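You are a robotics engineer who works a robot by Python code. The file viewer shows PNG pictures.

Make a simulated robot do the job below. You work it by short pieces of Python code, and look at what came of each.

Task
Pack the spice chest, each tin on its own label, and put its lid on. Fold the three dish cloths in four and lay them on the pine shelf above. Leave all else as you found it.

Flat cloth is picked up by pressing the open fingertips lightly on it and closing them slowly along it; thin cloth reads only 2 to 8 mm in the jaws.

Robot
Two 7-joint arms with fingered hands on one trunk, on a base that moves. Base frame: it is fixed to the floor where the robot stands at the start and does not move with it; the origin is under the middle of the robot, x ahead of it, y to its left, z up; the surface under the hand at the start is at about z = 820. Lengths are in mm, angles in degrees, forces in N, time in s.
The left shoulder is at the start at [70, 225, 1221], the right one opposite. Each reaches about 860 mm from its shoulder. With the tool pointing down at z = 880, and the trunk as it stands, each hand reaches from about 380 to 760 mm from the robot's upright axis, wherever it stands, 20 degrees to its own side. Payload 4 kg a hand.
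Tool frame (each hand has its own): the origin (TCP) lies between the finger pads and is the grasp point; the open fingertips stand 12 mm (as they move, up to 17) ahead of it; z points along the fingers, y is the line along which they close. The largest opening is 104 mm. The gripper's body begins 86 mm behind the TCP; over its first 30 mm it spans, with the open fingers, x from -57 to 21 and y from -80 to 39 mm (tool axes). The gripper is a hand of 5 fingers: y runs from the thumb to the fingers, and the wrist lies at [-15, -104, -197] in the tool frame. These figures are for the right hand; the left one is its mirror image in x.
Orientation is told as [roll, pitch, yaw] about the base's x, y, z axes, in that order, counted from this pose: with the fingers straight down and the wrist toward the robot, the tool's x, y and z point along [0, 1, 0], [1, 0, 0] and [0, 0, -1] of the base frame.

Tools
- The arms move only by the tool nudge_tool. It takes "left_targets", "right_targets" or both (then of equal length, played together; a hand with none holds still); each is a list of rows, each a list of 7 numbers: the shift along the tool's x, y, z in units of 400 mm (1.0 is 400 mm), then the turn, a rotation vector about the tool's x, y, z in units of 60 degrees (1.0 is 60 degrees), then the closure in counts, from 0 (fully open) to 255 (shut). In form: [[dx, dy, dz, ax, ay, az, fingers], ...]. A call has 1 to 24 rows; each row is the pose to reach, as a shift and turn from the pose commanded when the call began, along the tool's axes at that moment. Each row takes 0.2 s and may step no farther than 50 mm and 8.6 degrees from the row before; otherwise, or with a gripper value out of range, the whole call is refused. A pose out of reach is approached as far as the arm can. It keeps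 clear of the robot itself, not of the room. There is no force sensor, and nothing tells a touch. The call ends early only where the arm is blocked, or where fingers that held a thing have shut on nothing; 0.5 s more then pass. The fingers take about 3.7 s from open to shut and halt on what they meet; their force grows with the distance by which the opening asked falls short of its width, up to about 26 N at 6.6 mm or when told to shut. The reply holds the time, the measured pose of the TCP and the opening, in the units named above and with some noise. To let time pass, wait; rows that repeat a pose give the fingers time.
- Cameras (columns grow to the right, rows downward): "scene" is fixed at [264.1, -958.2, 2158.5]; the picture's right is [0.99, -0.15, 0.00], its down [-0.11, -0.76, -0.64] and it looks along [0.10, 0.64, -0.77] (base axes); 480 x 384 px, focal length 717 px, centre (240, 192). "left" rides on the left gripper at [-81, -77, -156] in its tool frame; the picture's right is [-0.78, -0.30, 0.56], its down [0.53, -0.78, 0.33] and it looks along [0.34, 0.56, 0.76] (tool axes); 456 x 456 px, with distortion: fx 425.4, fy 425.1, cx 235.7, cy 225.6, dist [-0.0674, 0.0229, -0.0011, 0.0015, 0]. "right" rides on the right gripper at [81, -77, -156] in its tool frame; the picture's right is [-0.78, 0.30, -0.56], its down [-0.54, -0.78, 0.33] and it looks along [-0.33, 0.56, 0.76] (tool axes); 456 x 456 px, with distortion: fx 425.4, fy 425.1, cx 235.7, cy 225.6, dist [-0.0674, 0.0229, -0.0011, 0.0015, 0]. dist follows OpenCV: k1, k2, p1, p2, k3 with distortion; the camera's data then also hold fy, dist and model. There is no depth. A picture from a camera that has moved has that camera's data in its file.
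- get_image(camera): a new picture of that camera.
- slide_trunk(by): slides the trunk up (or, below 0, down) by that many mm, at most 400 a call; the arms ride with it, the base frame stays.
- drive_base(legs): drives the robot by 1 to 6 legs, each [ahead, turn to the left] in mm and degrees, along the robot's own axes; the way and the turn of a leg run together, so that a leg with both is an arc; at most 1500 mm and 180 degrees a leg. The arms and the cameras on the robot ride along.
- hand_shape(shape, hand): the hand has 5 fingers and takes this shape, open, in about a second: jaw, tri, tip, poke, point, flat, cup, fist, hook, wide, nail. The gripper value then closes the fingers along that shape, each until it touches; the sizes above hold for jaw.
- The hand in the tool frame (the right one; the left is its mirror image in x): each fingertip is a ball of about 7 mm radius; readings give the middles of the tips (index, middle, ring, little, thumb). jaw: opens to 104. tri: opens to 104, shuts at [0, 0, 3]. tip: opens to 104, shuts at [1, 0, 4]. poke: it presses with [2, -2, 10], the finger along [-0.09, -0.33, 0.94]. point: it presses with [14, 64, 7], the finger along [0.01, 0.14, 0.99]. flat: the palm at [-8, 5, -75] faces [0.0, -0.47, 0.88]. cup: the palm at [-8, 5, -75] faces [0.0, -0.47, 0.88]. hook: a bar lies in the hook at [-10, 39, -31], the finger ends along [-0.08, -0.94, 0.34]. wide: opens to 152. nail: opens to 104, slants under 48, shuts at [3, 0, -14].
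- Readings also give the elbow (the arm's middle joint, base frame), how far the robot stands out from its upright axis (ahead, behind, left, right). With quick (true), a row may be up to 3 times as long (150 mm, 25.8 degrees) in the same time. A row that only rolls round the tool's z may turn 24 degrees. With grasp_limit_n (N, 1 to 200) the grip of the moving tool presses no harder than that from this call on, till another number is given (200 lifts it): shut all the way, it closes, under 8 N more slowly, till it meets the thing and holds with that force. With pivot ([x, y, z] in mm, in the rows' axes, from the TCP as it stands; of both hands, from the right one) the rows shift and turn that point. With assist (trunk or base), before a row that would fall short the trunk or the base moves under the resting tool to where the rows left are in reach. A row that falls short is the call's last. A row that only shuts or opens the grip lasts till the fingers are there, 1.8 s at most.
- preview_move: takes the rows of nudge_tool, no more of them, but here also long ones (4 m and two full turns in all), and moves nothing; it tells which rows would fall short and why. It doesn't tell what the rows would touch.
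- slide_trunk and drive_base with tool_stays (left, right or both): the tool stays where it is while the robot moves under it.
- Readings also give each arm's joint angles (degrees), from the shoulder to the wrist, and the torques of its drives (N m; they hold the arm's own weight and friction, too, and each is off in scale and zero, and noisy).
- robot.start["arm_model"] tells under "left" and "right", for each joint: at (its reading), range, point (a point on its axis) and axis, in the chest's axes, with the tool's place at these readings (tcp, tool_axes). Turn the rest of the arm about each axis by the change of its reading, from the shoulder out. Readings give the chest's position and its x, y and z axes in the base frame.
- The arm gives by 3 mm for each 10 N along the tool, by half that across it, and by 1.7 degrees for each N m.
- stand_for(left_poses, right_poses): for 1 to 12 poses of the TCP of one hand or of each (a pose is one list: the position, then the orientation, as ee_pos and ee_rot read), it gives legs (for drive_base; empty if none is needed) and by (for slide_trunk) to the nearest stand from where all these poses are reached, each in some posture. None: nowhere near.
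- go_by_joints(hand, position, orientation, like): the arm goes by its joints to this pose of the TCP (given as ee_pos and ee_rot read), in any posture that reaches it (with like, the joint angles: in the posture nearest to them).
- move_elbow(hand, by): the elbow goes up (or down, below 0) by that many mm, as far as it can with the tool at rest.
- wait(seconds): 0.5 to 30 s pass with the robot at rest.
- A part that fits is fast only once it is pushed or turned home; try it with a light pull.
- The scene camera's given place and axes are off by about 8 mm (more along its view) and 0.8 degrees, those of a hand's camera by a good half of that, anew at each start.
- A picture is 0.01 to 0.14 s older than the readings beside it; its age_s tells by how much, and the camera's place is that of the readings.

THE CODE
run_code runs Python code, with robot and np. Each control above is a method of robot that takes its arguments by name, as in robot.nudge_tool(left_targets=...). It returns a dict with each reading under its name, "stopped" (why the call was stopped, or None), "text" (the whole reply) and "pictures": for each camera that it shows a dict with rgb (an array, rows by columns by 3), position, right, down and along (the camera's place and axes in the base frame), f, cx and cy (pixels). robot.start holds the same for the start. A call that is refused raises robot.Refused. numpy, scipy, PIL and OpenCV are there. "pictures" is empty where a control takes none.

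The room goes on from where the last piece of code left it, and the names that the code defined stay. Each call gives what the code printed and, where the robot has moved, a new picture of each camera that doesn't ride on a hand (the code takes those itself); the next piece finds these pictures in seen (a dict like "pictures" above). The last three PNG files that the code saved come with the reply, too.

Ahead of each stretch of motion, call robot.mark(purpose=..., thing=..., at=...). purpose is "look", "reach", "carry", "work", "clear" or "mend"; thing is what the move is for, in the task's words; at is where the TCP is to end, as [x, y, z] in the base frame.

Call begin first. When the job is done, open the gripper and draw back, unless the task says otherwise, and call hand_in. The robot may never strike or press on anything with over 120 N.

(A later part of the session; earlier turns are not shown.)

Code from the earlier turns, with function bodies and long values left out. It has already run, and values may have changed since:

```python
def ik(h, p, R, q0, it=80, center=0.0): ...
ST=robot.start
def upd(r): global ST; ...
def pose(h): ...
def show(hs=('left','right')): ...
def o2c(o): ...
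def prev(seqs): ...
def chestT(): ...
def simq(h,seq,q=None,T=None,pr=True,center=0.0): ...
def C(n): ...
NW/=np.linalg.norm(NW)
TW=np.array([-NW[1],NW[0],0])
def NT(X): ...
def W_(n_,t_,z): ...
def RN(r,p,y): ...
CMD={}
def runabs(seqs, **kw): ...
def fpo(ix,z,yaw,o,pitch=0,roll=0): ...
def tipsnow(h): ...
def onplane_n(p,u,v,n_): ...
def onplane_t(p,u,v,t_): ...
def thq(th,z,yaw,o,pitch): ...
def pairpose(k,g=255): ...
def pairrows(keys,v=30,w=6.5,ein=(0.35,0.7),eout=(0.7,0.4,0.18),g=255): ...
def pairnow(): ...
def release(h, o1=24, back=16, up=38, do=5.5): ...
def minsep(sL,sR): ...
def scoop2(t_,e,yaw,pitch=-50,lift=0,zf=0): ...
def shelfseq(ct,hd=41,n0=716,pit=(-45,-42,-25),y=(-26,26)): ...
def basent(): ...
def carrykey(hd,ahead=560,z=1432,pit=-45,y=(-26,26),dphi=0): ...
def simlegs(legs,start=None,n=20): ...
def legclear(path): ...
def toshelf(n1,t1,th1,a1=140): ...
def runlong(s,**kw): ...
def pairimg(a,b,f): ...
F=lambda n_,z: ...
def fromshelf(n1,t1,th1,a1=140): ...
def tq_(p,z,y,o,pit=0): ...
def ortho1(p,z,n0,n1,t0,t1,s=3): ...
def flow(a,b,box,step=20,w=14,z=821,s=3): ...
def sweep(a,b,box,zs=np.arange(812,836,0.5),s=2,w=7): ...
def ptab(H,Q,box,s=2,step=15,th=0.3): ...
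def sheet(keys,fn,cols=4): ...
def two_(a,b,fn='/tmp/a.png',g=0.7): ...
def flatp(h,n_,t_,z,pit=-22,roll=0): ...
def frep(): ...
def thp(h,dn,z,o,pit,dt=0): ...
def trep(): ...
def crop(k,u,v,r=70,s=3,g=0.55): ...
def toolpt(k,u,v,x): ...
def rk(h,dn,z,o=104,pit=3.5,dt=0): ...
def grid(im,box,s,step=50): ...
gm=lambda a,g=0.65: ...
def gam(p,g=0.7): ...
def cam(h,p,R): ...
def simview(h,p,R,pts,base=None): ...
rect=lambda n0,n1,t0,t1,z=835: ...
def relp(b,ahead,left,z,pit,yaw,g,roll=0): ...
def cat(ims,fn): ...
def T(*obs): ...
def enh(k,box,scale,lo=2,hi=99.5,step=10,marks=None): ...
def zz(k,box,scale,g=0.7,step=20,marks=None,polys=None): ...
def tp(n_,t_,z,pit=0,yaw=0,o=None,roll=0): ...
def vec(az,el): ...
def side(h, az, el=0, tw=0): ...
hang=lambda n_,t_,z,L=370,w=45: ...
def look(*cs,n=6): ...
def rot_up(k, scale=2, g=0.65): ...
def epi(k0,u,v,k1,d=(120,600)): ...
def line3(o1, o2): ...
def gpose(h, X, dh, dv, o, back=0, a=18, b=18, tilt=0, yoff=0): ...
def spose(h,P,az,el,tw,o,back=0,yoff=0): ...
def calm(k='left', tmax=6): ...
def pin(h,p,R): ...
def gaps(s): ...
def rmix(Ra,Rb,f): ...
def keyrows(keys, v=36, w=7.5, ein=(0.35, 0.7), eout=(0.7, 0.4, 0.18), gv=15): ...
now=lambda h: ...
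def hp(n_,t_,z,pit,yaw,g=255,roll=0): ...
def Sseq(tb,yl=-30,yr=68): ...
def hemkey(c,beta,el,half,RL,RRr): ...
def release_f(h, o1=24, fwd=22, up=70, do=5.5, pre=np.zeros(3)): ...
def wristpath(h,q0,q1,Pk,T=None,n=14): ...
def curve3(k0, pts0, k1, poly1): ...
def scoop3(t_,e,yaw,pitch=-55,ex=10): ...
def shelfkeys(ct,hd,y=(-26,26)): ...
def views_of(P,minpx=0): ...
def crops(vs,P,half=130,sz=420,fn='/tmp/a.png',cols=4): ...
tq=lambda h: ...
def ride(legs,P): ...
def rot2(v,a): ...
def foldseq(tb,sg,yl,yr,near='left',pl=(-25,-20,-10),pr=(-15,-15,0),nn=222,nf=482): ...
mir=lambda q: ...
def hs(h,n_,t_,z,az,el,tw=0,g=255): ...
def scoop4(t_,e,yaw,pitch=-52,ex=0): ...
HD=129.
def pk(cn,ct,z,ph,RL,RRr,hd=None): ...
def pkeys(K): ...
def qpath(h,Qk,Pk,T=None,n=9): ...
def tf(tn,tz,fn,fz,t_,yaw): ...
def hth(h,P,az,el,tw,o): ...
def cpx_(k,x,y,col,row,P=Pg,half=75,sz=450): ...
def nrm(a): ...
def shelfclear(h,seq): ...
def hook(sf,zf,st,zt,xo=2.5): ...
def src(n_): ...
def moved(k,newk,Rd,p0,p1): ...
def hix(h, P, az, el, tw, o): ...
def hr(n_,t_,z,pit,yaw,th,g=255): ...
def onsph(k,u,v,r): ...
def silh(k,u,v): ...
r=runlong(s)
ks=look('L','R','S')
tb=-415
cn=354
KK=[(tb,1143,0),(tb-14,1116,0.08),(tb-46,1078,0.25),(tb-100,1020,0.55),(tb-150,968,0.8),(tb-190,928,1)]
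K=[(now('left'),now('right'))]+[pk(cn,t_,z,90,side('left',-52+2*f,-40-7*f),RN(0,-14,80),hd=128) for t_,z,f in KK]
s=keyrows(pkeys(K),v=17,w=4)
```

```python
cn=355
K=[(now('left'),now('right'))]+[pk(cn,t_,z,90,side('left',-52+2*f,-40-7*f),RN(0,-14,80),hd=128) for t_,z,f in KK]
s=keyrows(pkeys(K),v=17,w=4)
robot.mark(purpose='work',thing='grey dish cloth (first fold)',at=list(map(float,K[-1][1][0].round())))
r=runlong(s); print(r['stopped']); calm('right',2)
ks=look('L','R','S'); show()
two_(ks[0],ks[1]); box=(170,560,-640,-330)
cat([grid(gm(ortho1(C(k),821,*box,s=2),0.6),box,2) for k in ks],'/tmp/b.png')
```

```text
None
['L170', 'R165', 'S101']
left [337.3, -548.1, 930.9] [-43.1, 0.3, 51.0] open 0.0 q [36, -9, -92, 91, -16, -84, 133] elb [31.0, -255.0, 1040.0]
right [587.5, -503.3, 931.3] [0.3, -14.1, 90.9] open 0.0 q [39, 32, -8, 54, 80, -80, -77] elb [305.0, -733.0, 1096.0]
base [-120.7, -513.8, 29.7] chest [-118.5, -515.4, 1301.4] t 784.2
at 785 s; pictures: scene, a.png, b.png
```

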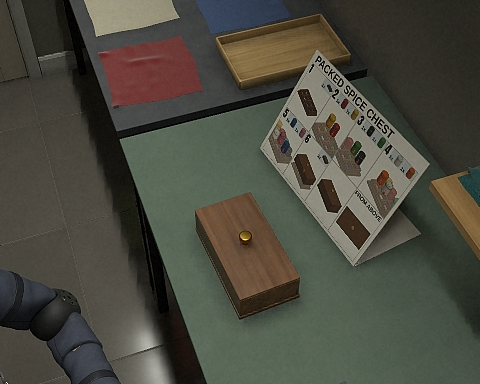

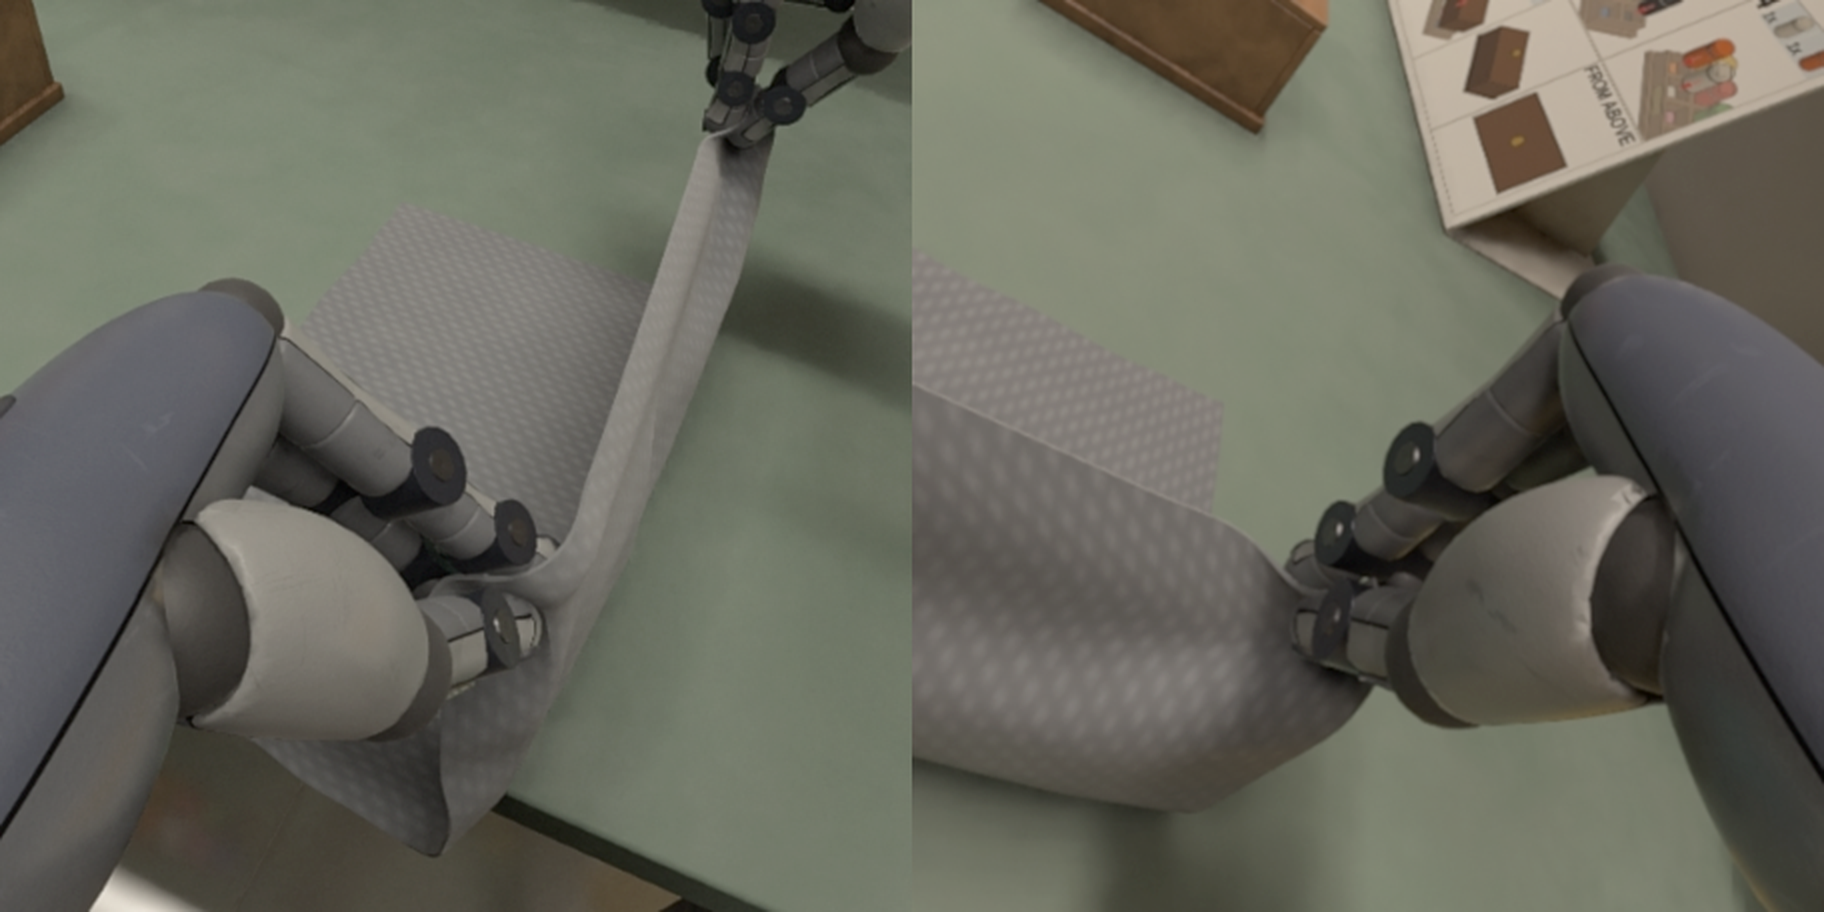

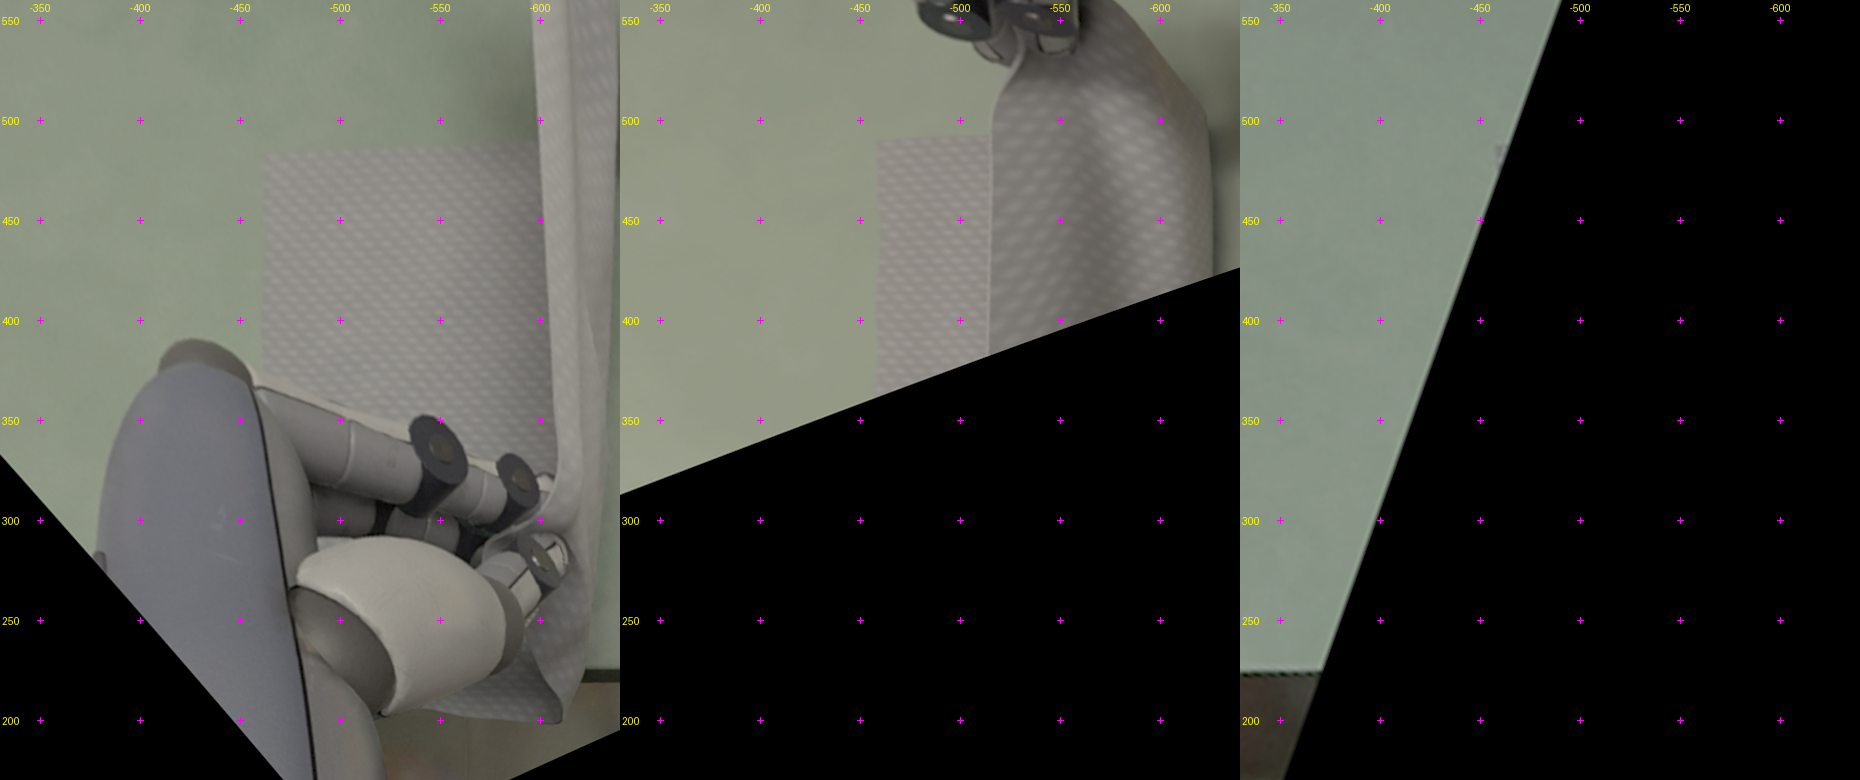

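```python
KK2=[(354,-562,922,0.25),(352,-520,892,0.6),(350,-493,860,0.88),(349,-481,837,1)]
K=[(now('left'),now('right'))]+[pk(c_,t_,z,90+0.7*f,side('left',-50+16*f,-47-7*f),RN(0,-14+14*f,80),hd=128) for c_,t_,z,f in KK2]
print(NT(pin('left',*K[-1][0][:2])),NT(pin('right',*K[-1][1][:2])))
s=keyrows(pkeys(K),v=14,w=4); print(len(s['left']),gaps(s)); pv=prev(s); print(pv)
if 'every row' in pv:
    robot.mark(purpose='work',thing='grey dish cloth (first fold)',at=list(map(float,K[-1][1][0].round())))
    r=runlong(s); print(r['stopped']); calm('right',2)
    ks=look('L','R'); show()
    two_(ks[0],ks[1]); box=(170,560,-660,-380)
    cat([grid(gm(ortho1(C(k),823,*box,s=2),0.6),box,2) for k in ks],'/tmp/b.png')
```

```text
[[ 221.00955268 -482.56377611  837.        ]] [[ 476.99044732 -479.43622389  837.        ]]
15 [254, 254, 255, 256, 256, 256, 256, 256, 256, 256, 256, 256, 256, 256, 256]
every row is in reach
None
['L171', 'R166']
left [306.8, -430.5, 840.7] [-36.2, 0.0, 66.8] open 0.0 q [30, 1, -90, 89, -20, -88, 141] elb [-18.0, -214.0, 1017.0]
right [558.8, -380.5, 842.0] [-0.1, -0.2, 91.1] open 0.0 q [46, 17, -22, 40, 62, -67, -70] elb [307.0, -632.0, 1096.0]
base [-120.7, -513.8, 29.7] chest [-119.4, -515.4, 1301.9] t 788.0
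at 788 s; pictures: scene, a.png, b.png
```

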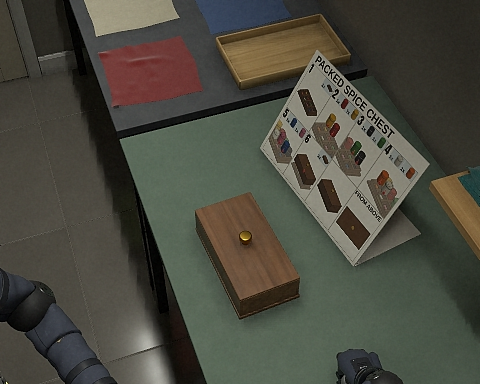

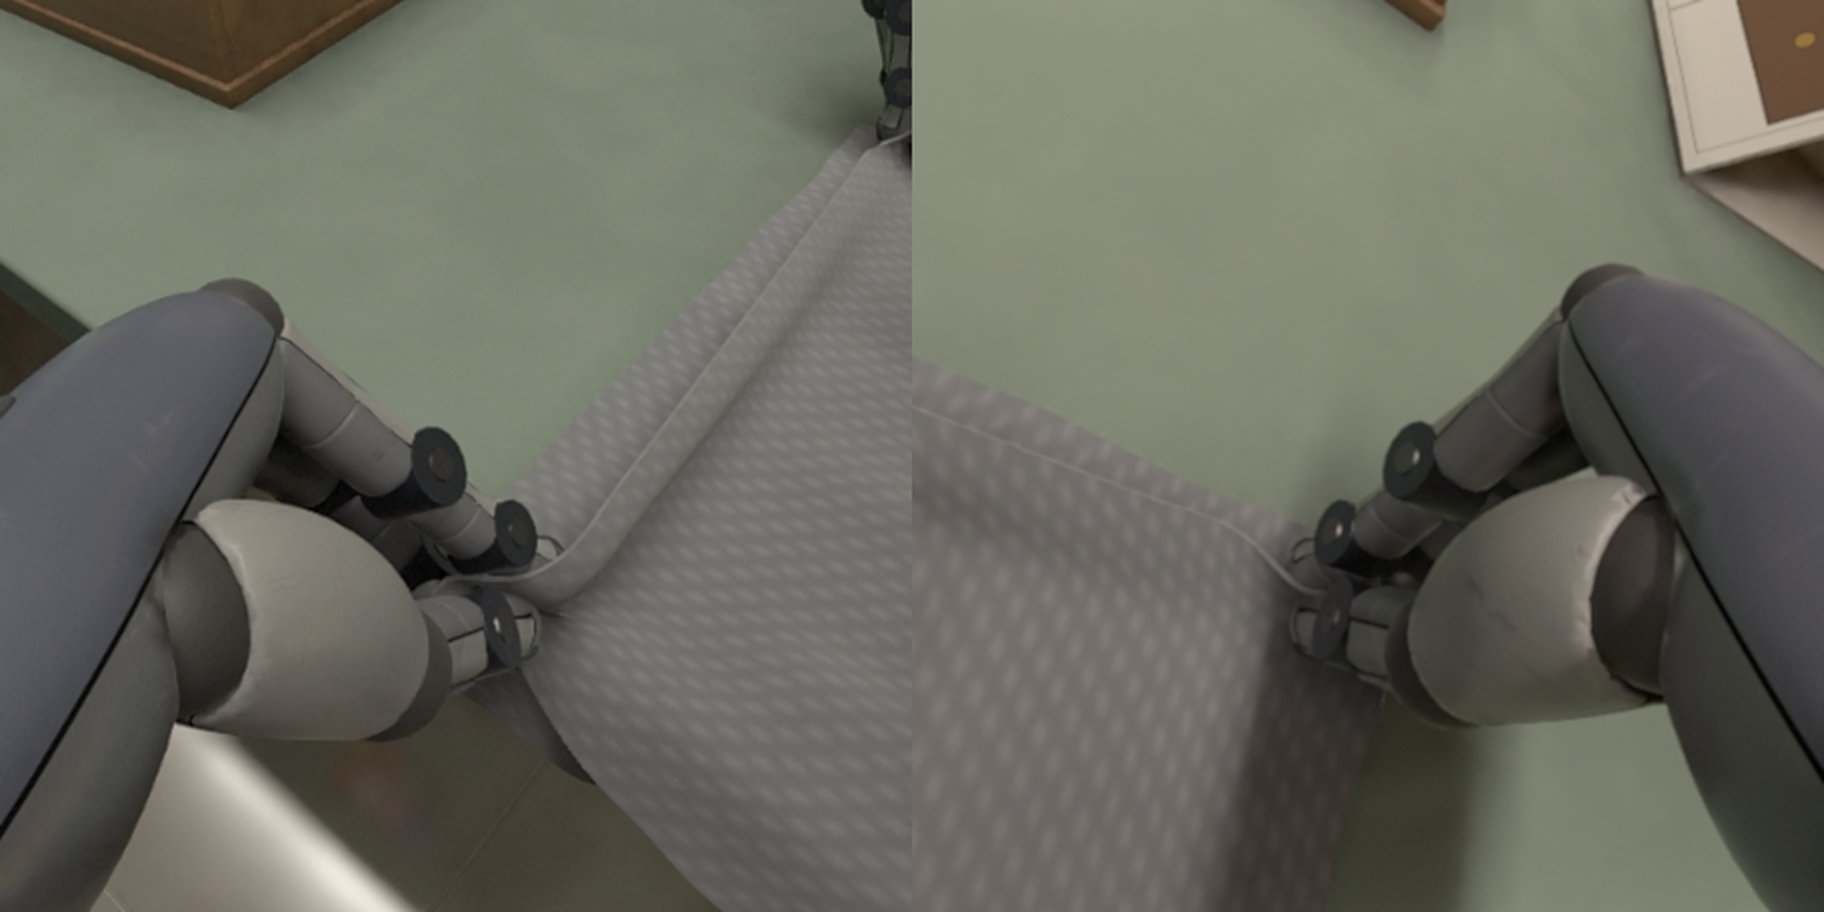

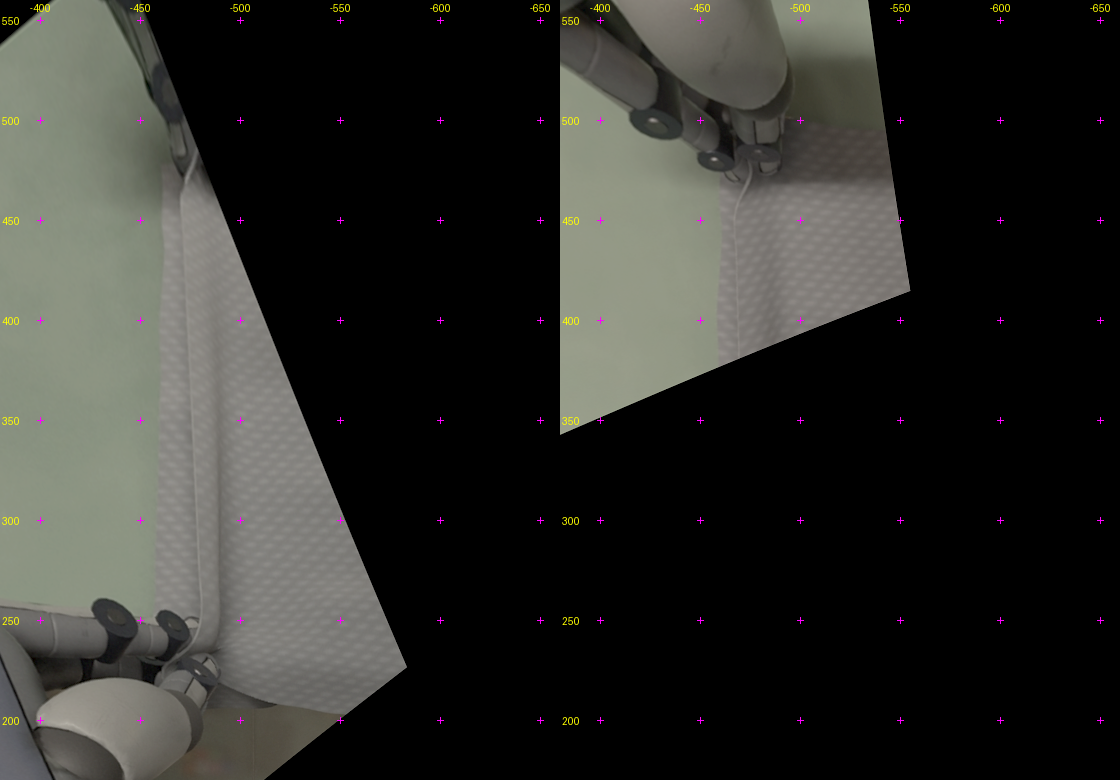

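```python
sL=release_f('left',pre=3*TW+np.array([0,0,-1.])); sR=release_f('right',pre=1*TW+np.array([0,0,-1.]))
s={'left':sL,'right':sR}; print(prev(s))
robot.mark(purpose='clear',thing='grey dish cloth (first fold)',at=list(map(float,sR[-1][0].round())))
r=runabs(s); print(r['stopped']); calm('right',2)
ks=look('L','R'); show()
two_(ks[0],ks[1]); box=(170,560,-660,-380)
cat([grid(gm(ortho1(C(k),823,*box,s=2),0.6),box,2) for k in ks],'/tmp/b.png')
```

```text
every row is in reach
None
['L172', 'R167']
left [319.1, -395.9, 909.0] [-36.2, -0.1, 66.7] open 39.2 q [36, 5, -85, 101, -13, -94, 134] elb [-5.0, -179.0, 1035.0]
right [558.8, -345.7, 909.6] [-0.3, -0.2, 91.1] open 40.9 q [50, 16, -24, 48, 59, -72, -60] elb [316.0, -623.0, 1108.0]
base [-120.7, -513.8, 29.7] chest [-118.9, -515.3, 1301.0] t 790.2
at 790 s; pictures: scene, a.png, b.png
```

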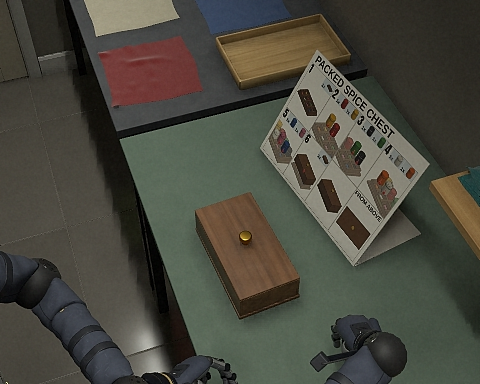

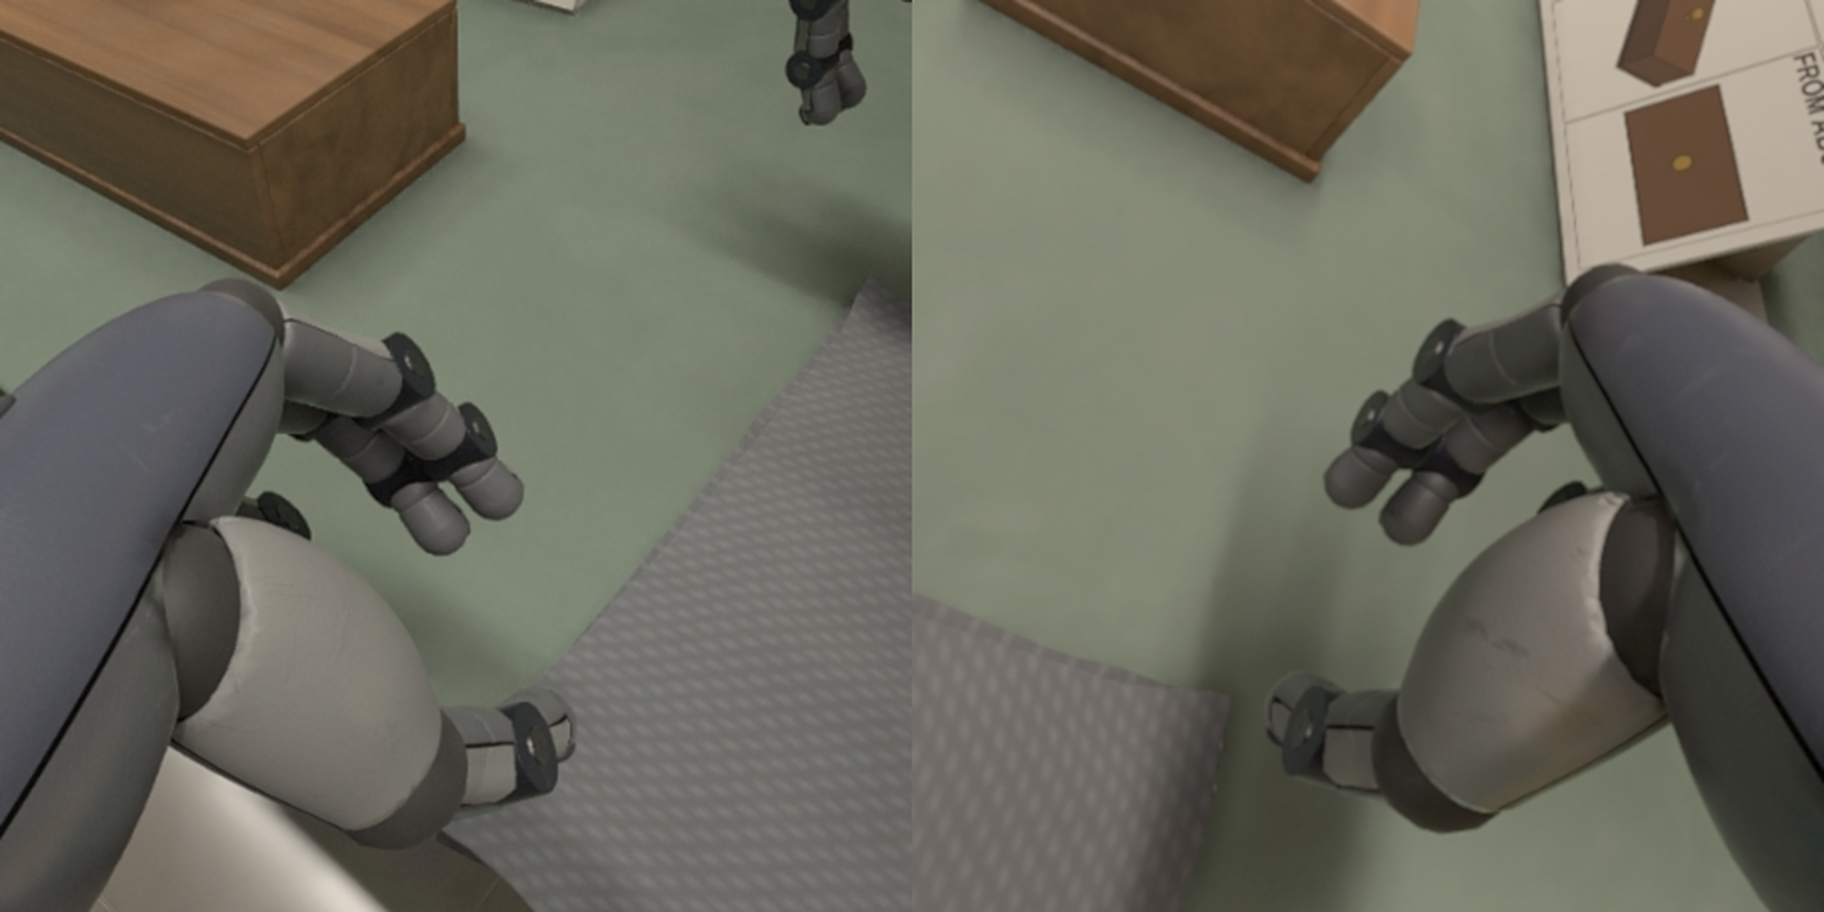

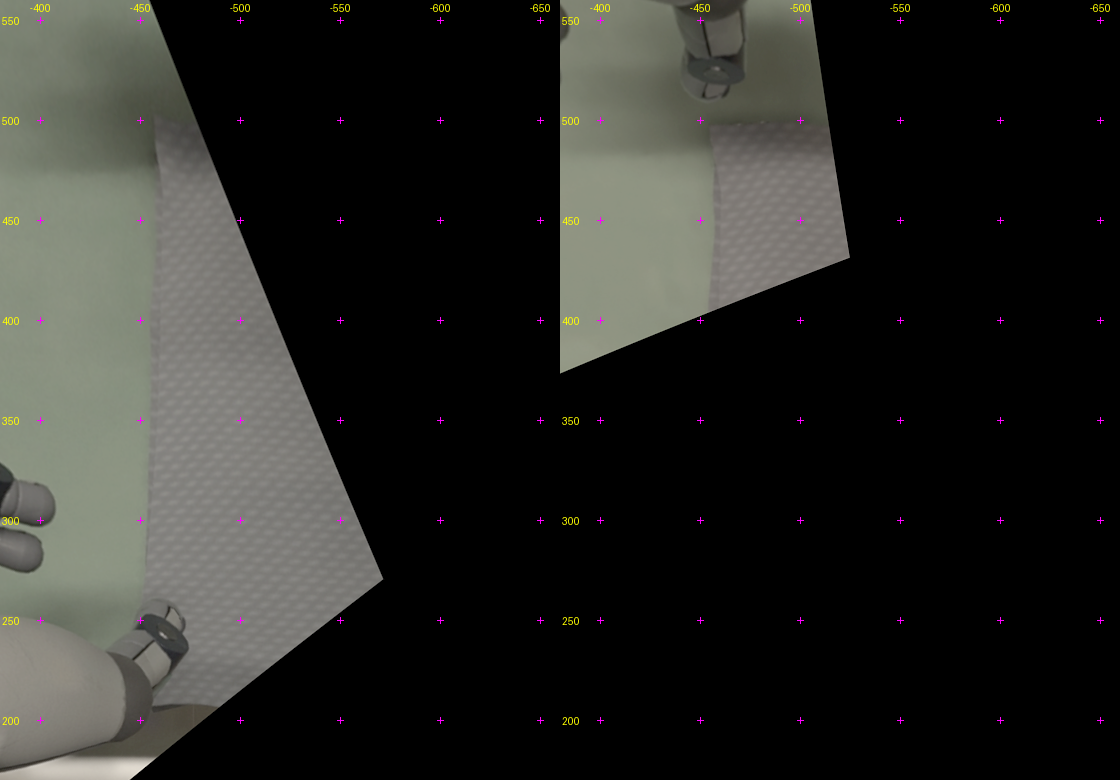

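```python
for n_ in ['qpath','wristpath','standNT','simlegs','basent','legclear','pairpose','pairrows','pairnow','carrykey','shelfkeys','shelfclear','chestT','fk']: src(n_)
print(basent())
for v in ['Qk','Pk','q0','q1','QR','PR']:
    if v in globals(): print(v, np.round(np.array(globals()[v],dtype=float),0).tolist() if not isinstance(globals()[v],dict) else globals()[v])
```

```text
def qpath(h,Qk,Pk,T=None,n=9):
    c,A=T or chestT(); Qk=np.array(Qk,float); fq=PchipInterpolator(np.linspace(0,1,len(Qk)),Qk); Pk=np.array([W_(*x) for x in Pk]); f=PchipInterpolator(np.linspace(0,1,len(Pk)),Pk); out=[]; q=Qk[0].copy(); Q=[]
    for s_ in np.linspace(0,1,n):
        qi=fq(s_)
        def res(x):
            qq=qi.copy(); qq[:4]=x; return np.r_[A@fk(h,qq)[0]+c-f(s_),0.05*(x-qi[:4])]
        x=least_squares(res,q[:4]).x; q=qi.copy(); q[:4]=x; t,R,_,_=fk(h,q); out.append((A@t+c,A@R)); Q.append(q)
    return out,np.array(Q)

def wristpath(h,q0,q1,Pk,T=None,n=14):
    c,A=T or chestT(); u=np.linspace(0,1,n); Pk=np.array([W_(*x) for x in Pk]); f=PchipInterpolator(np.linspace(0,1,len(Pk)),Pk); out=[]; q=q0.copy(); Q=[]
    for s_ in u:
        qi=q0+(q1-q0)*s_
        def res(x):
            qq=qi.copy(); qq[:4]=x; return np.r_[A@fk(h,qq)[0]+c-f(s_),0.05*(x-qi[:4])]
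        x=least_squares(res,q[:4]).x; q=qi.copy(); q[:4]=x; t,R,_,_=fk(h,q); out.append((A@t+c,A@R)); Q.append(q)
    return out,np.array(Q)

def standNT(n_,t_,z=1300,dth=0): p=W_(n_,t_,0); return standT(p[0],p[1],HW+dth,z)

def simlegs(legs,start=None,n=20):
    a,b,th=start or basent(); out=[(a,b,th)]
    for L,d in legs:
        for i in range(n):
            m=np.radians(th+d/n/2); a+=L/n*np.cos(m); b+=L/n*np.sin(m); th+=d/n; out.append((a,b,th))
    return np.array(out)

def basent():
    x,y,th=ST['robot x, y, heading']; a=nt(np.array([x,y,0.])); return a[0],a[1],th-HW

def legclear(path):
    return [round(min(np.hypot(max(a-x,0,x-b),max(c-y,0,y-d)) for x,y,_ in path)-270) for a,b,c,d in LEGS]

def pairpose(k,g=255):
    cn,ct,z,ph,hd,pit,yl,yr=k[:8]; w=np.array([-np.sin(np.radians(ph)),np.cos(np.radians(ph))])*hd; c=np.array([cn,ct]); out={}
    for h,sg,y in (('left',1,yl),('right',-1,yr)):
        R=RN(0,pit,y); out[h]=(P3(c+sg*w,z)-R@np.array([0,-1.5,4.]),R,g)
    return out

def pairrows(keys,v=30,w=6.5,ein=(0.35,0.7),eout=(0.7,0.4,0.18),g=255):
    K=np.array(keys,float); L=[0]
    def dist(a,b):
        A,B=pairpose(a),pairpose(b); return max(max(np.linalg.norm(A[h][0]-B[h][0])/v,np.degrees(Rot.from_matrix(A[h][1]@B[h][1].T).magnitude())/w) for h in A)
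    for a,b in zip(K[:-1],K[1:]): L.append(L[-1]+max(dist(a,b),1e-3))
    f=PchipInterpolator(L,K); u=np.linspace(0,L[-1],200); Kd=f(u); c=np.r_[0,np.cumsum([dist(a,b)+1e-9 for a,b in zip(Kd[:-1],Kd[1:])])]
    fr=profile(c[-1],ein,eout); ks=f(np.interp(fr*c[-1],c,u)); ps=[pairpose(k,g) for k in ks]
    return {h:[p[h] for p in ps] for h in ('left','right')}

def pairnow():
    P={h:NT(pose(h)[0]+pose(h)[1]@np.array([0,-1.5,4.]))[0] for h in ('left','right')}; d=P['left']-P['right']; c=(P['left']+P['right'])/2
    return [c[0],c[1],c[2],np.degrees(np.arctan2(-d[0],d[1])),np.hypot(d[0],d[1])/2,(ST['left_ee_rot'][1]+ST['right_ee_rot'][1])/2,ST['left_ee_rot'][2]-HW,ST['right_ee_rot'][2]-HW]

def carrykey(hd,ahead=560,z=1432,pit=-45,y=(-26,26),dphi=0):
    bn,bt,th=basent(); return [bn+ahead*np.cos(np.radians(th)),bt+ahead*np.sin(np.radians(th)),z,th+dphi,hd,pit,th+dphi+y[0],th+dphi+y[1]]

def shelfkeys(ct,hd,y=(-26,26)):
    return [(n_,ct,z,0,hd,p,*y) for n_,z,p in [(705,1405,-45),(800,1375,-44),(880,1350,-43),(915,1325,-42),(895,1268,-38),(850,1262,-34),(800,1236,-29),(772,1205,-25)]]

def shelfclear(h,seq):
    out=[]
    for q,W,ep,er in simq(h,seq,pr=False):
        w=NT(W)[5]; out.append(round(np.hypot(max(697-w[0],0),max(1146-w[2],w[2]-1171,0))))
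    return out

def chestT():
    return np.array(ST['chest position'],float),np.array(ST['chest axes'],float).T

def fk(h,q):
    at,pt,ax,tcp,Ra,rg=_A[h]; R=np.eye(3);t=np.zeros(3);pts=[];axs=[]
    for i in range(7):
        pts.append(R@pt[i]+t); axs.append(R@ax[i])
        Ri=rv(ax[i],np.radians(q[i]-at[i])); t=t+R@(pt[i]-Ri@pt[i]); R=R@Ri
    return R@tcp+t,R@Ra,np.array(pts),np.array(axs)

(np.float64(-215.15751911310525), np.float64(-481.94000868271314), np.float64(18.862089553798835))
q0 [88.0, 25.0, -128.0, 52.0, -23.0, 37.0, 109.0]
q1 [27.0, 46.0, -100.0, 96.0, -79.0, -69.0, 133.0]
at 790 s; pictures: none, as the robot has not moved
```

```python
path=simlegs([[-85,-7]]); print(path[-1].round(1),legclear(path))
robot.mark(purpose='reach',thing='grey dish cloth (near end)',at=list(map(float,W_(200,-530,810).round())))
r=upd(robot.drive_base(legs=[[-85,-7]])); CMD.clear(); print(r['stopped'],np.round(basent(),1)); ks=look('L','R'); show()
box=(170,560,-660,-380)
two_(ks[0],ks[1]); cat([grid(gm(ortho1(C(k),823,*box,s=2),0.6),box,2) for k in ks],'/tmp/b.png')
tL=thq((154,-470),798,-26,50,-51); tR=thq((154,-587),798,26,50,-51)
c,A=chestT()
for h,tg in [('left',tL),('right',tR)]:
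    q=np.array(ST[h+'_joint angles']); print(h,NT(pose(h)[0]).round(),q.round())
    for q0_ in ([q]+[np.r_[q[:4],a,b,c_] for a,b,c_ in [(0,40,0),(60,40,-60),(-60,40,60),(90,-40,-90),(-90,-40,90),(150,-40,-150),(-150,-40,150)]]):
        qq,ep,er,pts=ik(h,A.T@(tg[0]-c),A.T@tg[1],q0_,it=120,center=0.1); print('   ',qq.round(),round(ep,1),round(er,1))
```

```text
[-297.1 -504.4   11.9] [716, 639, 231, 1888]
None [-291.2 -504.    11.8]
['L173', 'R168']
left [251.4, -488.8, 910.4] [-36.1, 0.1, 59.8] open 39.5 q [36, 5, -85, 101, -13, -94, 134] elb [-42.0, -233.0, 1035.0]
right [495.3, -466.7, 912.0] [-0.2, -0.2, 84.2] open 40.9 q [50, 16, -24, 48, 59, -73, -60] elb [224.0, -711.0, 1108.9]
base [-191.2, -549.8, 22.6] chest [-198.4, -554.9, 1301.1] t 791.7
left [[ 155. -527.  910.]] [ 36.   5. -85. 101. -13. -94. 134.]
    [ 25.  22. -86.  81. -91. -40. 130.] 0.0 0.0
    [  1.  12. -46.  81.  33.  16. -22.] 0.0 0.0
    [ 14.  20. -69.  81.  74.  29. -47.] 0.0 0.0
    [ -5.   4. -33.  81. -19.  15.  19.] 0.0 0.0
    [ -12.  -10.  -14.   81.  110.  -27. -127.] 0.0 0.0
    [ 24.  22. -84.  81. -93. -39. 130.] 0.0 0.0
    [ -12.  -10.  -14.   81.  110.  -27. -127.] 0.0 0.0
    [ 23.  22. -82.  81. -94. -37. 130.] 0.0 0.0
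right [[ 399. -552.  912.]] [ 50.  16. -24.  48.  59. -73. -60.]
    [-13.  33. -38.  94.  66.  34. -41.] 0.0 0.0
    [-23.  16. -15.  94.  16.  20.  -6.] 0.0 0.0
    [-13.  33. -38.  94.  66.  34. -41.] 0.0 0.0
    [-25.   4.  -2.  94. -31.  21.  32.] 0.0 0.0
    [-12.  35. -41.  94.  69.  36. -43.] 0.0 0.0
    [  2.  43. -63.  94. -95. -50. 132.] 0.0 0.0
    [ -23.  -11.   13.   94.  115.  -33. -126.] 0.0 0.0
    [  1.  43. -62.  94. -95. -49. 133.] 0.0 0.0
at 792 s; pictures: scene, a.png, b.png
```

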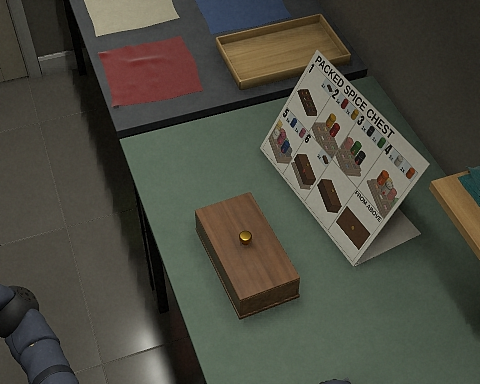

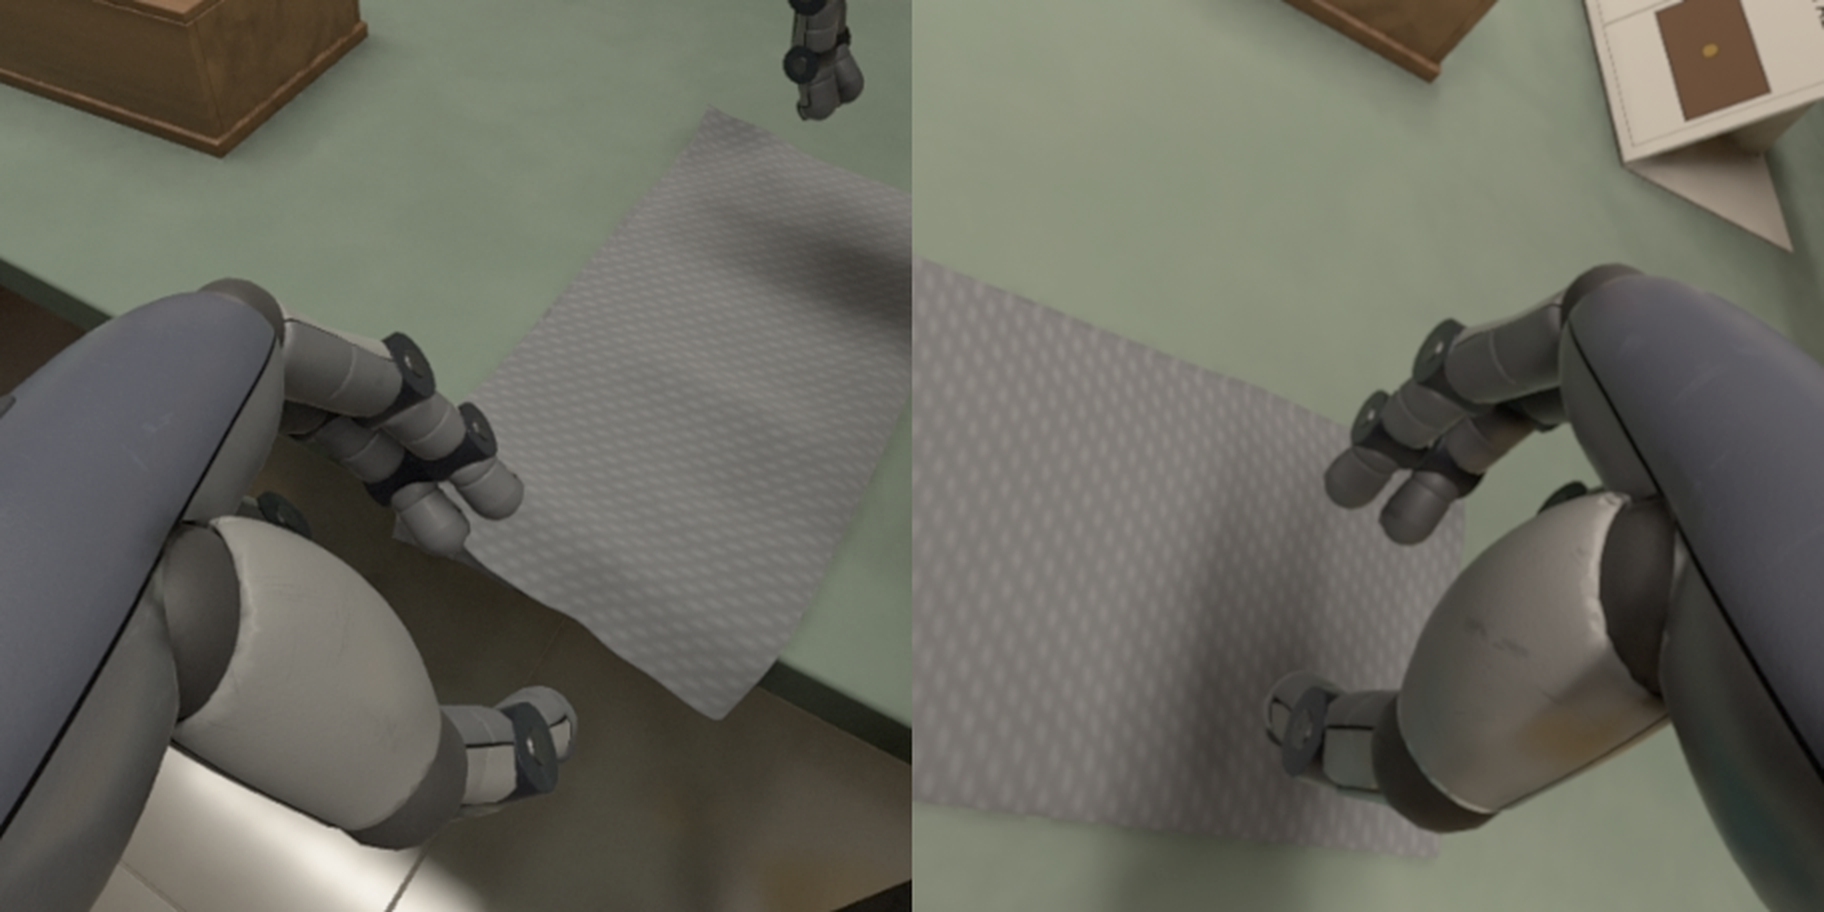

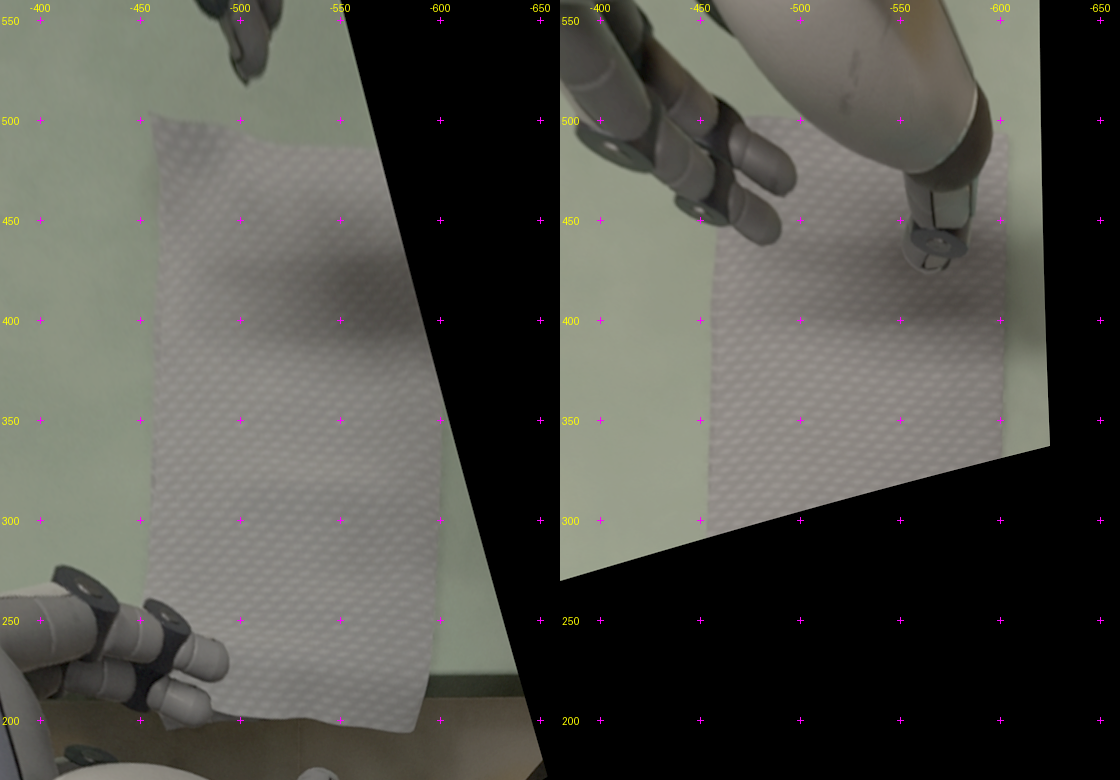

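```python
tL=thq((154,-468),798,-26,50,-51); tR=thq((154,-579),798,26,50,-51)
qn=np.array(ST['right_joint angles']); qt=ik('right',A.T@(tR[0]-c),A.T@tR[1],[-13,33,-38,94,66,34,-41],it=60)[0]; print(qt.round())
f_=[0,0.28,0.6,0.85,1]; f6=[0,0.4,0.78,0.95,1]
Qk=[qn+(qt-qn)*np.array([a,a,a,a,a,b,a]) for a,b in zip(f_,f6)]
pe=NT(tR[0])[0]; Pk=[NT(pose('right')[0])[0],(325,-570,935),(235,-585,925),(176,-580,878),pe]
out,Q=qpath('right',Qk,Pk,n=9)
KR=[now('right')]+[(p,R,o2c(40+10*i/8)) for i,(p,R) in enumerate(out[1:-1],1)]+[tR]
L0=now('left'); KL=[L0]+[(L0[0]+(tL[0]-L0[0])*np.array([1,1,0])*min(1,u*1.5)+np.array([0,0,1])*(tL[0][2]-L0[0][2])*u**1.6-NW*14*np.sin(np.pi*u),rmix(L0[1],tL[1],u),o2c(40+10*u)) for u in np.linspace(0,1,9)[1:-1]]+[tL]
s=keyrows({'left':KL,'right':KR},v=26,w=6); print(len(s['left']),minsep(s['left'],s['right'])); print(prev(s))
for h in ['left','right']:
    o=simq(h,s[h],pr=False,center=0.0); print([x[0].round().astype(int).tolist() for x in o[::2]+o[-1:]],round(max(x[2] for x in o),1))
    print([NT(p+R@np.array([0,-32,2.5]))[0].round().astype(int).tolist() for p,R,g in s[h][::2]])
    print([NT(p+R@np.array([0,32,4]))[0].round().astype(int).tolist() for p,R,g in s[h][::2]])
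```

```text
[-13.  32. -38.  94.  66.  33. -43.]
21 [156, 147, 133, 122, 113, 105, 98, 92, 86, 80, 72, 64, 55, 48, 43, 41, 39, 40, 41, 41, 42]
every row is in reach
[[36, 5, -85, 101, -13, -94, 134], [37, 6, -87, 102, -15, -93, 133], [38, 8, -90, 103, -18, -91, 132], [39, 11, -94, 104, -22, -88, 130], [41, 14, -99, 103, -27, -85, 129], [42, 16, -103, 102, -32, -81, 129], [44, 18, -108, 100, -39, -77, 129], [46, 19, -113, 96, -47, -71, 130], [48, 19, -118, 90, -56, -67, 132], [49, 17, -122, 83, -64, -65, 135], [49, 17, -123, 81, -67, -64, 136], [49, 17, -123, 81, -67, -64, 136]] 0.0
[[135, -552, 908], [133, -548, 906], [131, -541, 902], [128, -531, 894], [126, -520, 884], [127, -508, 873], [130, -495, 860], [136, -481, 841], [143, -474, 822], [151, -470, 804], [154, -468, 798]]
[[178, -504, 907], [178, -502, 908], [178, -498, 908], [178, -493, 907], [178, -488, 904], [180, -484, 900], [182, -478, 893], [186, -476, 881], [188, -480, 867], [191, -485, 853], [192, -486, 847]]
[[48, 17, -24, 51, 59, -72, -60], [40, 21, -23, 67, 57, -67, -59], [29, 24, -20, 82, 56, -58, -61], [16, 27, -15, 94, 58, -46, -64], [3, 27, -10, 102, 65, -33, -71], [-8, 26, -9, 106, 82, -20, -84], [-18, 16, -2, 107, 105, -20, -108], [-24, 3, 4, 106, 114, -25, -119], [-25, -4, 7, 101, 118, -28, -125], [-24, -8, 8, 96, 120, -30, -128], [-24, -9, 9, 94, 120, -30, -129], [-24, -9, 9, 94, 120, -30, -129]] 0.0
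[[389, -583, 910], [380, -586, 915], [361, -591, 920], [333, -596, 922], [294, -602, 917], [255, -605, 908], [213, -602, 895], [173, -594, 866], [158, -588, 834], [155, -582, 808], [154, -579, 798]]
[[407, -521, 910], [397, -524, 918], [376, -529, 929], [347, -537, 941], [310, -548, 946], [273, -558, 948], [236, -565, 942], [202, -566, 916], [191, -566, 884], [191, -563, 857], [192, -561, 847]]
at 792 s; pictures: scene
```

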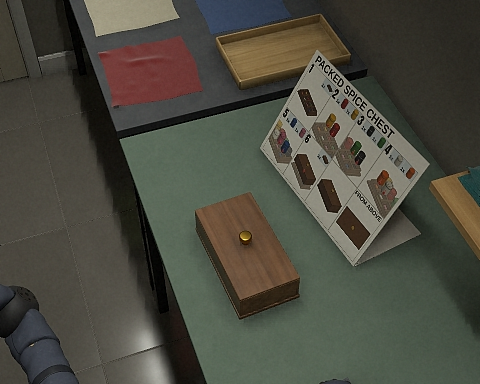

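```python
def mk(J2,J3):
    Qk=[qn,[36,J2[0],J3[0],68,59,-36,-60],[20,J2[1],J3[1],88,59,2,-60],[4,27,-32,102,61,24,-55],[-10,31,-37,104,64,30,-48],qt]
    Pk=[NT(pose('right')[0])[0],(385,-560,945),(345,-570,965),(262,-582,945),(183,-580,888),pe]
    out,Q=qpath('right',Qk,Pk,n=11)
    KR=[now('right')]+[(p,R,o2c(40+i)) for i,(p,R) in enumerate(out[1:-1],1)]+[tR]
    KL=[L0]+[(L0[0]+(tL[0]-L0[0])*np.array([1,1,0])*min(1,u*1.4)+np.array([0,0,1])*(tL[0][2]-L0[0][2])*u**1.4-NW*10*np.sin(np.pi*u),rmix(L0[1],tL[1],u),o2c(40+10*u)) for u in np.linspace(0,1,11)[1:-1]]+[tL]
    return keyrows({'left':KL,'right':KR},v=26,w=6.5),Q
s,Q=mk((19,23),(-26,-29)); print(Q.round()); print(len(s['left']),minsep(s['left'],s['right'])); print(prev(s))
o=simq('right',s['right'],pr=False,center=0.0); print([x[0].round().astype(int).tolist() for x in o[::2]+o[-1:]],round(max(x[2] for x in o),1))
print([NT(x[1][5])[0].round().astype(int).tolist() for x in o[::2]])
print([NT(p+R@np.array([0,-32,2.5]))[0].round().astype(int).tolist() for p,R,g in s['right'][::2]])
```

```text
[[ 50.  16. -24.  48.  59. -73. -60.]
 [ 35.  25. -26.  76.  59. -54. -60.]
 [ 25.  30. -26.  87.  59. -36. -60.]
 [ 16.  33. -25.  93.  59. -16. -60.]
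 [  8.  33. -26.  96.  59.   2. -60.]
 [  1.  33. -27.  99.  60.  15. -58.]
 [ -6.  34. -29. 102.  61.  24. -55.]
 [-12.  36. -31. 104.  62.  28. -52.]
 [-15.  37. -33. 104.  64.  30. -48.]
 [-15.  35. -36. 100.  65.  32. -45.]
 [-13.  32. -38.  94.  66.  33. -43.]]
23 [157, 149, 139, 133, 128, 120, 112, 105, 98, 90, 83, 79, 78, 65, 50, 40, 35, 34, 37, 39, 41, 42, 42]
every row is in reach
[[48, 17, -24, 51, 59, -72, -60], [40, 20, -23, 66, 57, -65, -60], [32, 23, -20, 78, 56, -55, -63], [22, 24, -16, 86, 56, -43, -66], [13, 23, -13, 92, 61, -29, -73], [6, 25, -16, 95, 81, -10, -90], [-6, 7, 1, 99, 108, -21, -128], [-14, -1, 6, 102, 115, -26, -134], [-21, -2, 7, 104, 118, -28, -131], [-25, -3, 6, 103, 120, -28, -129], [-25, -6, 7, 97, 122, -29, -130], [-24, -8, 8, 94, 122, -29, -131], [-24, -8, 8, 94, 122, -29, -131]] 0.0
[[375, -657, 1110], [338, -662, 1108], [296, -674, 1096], [253, -686, 1074], [213, -694, 1044], [172, -694, 1009], [116, -692, 970], [65, -693, 947], [22, -697, 932], [-9, -696, 909], [-19, -686, 878], [-20, -680, 868]]
[[390, -582, 911], [389, -584, 916], [387, -587, 925], [379, -589, 932], [367, -591, 939], [347, -592, 943], [302, -596, 933], [252, -597, 916], [205, -594, 891], [168, -590, 854], [156, -583, 813], [154, -579, 798]]
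at 792 s; pictures: scene
```

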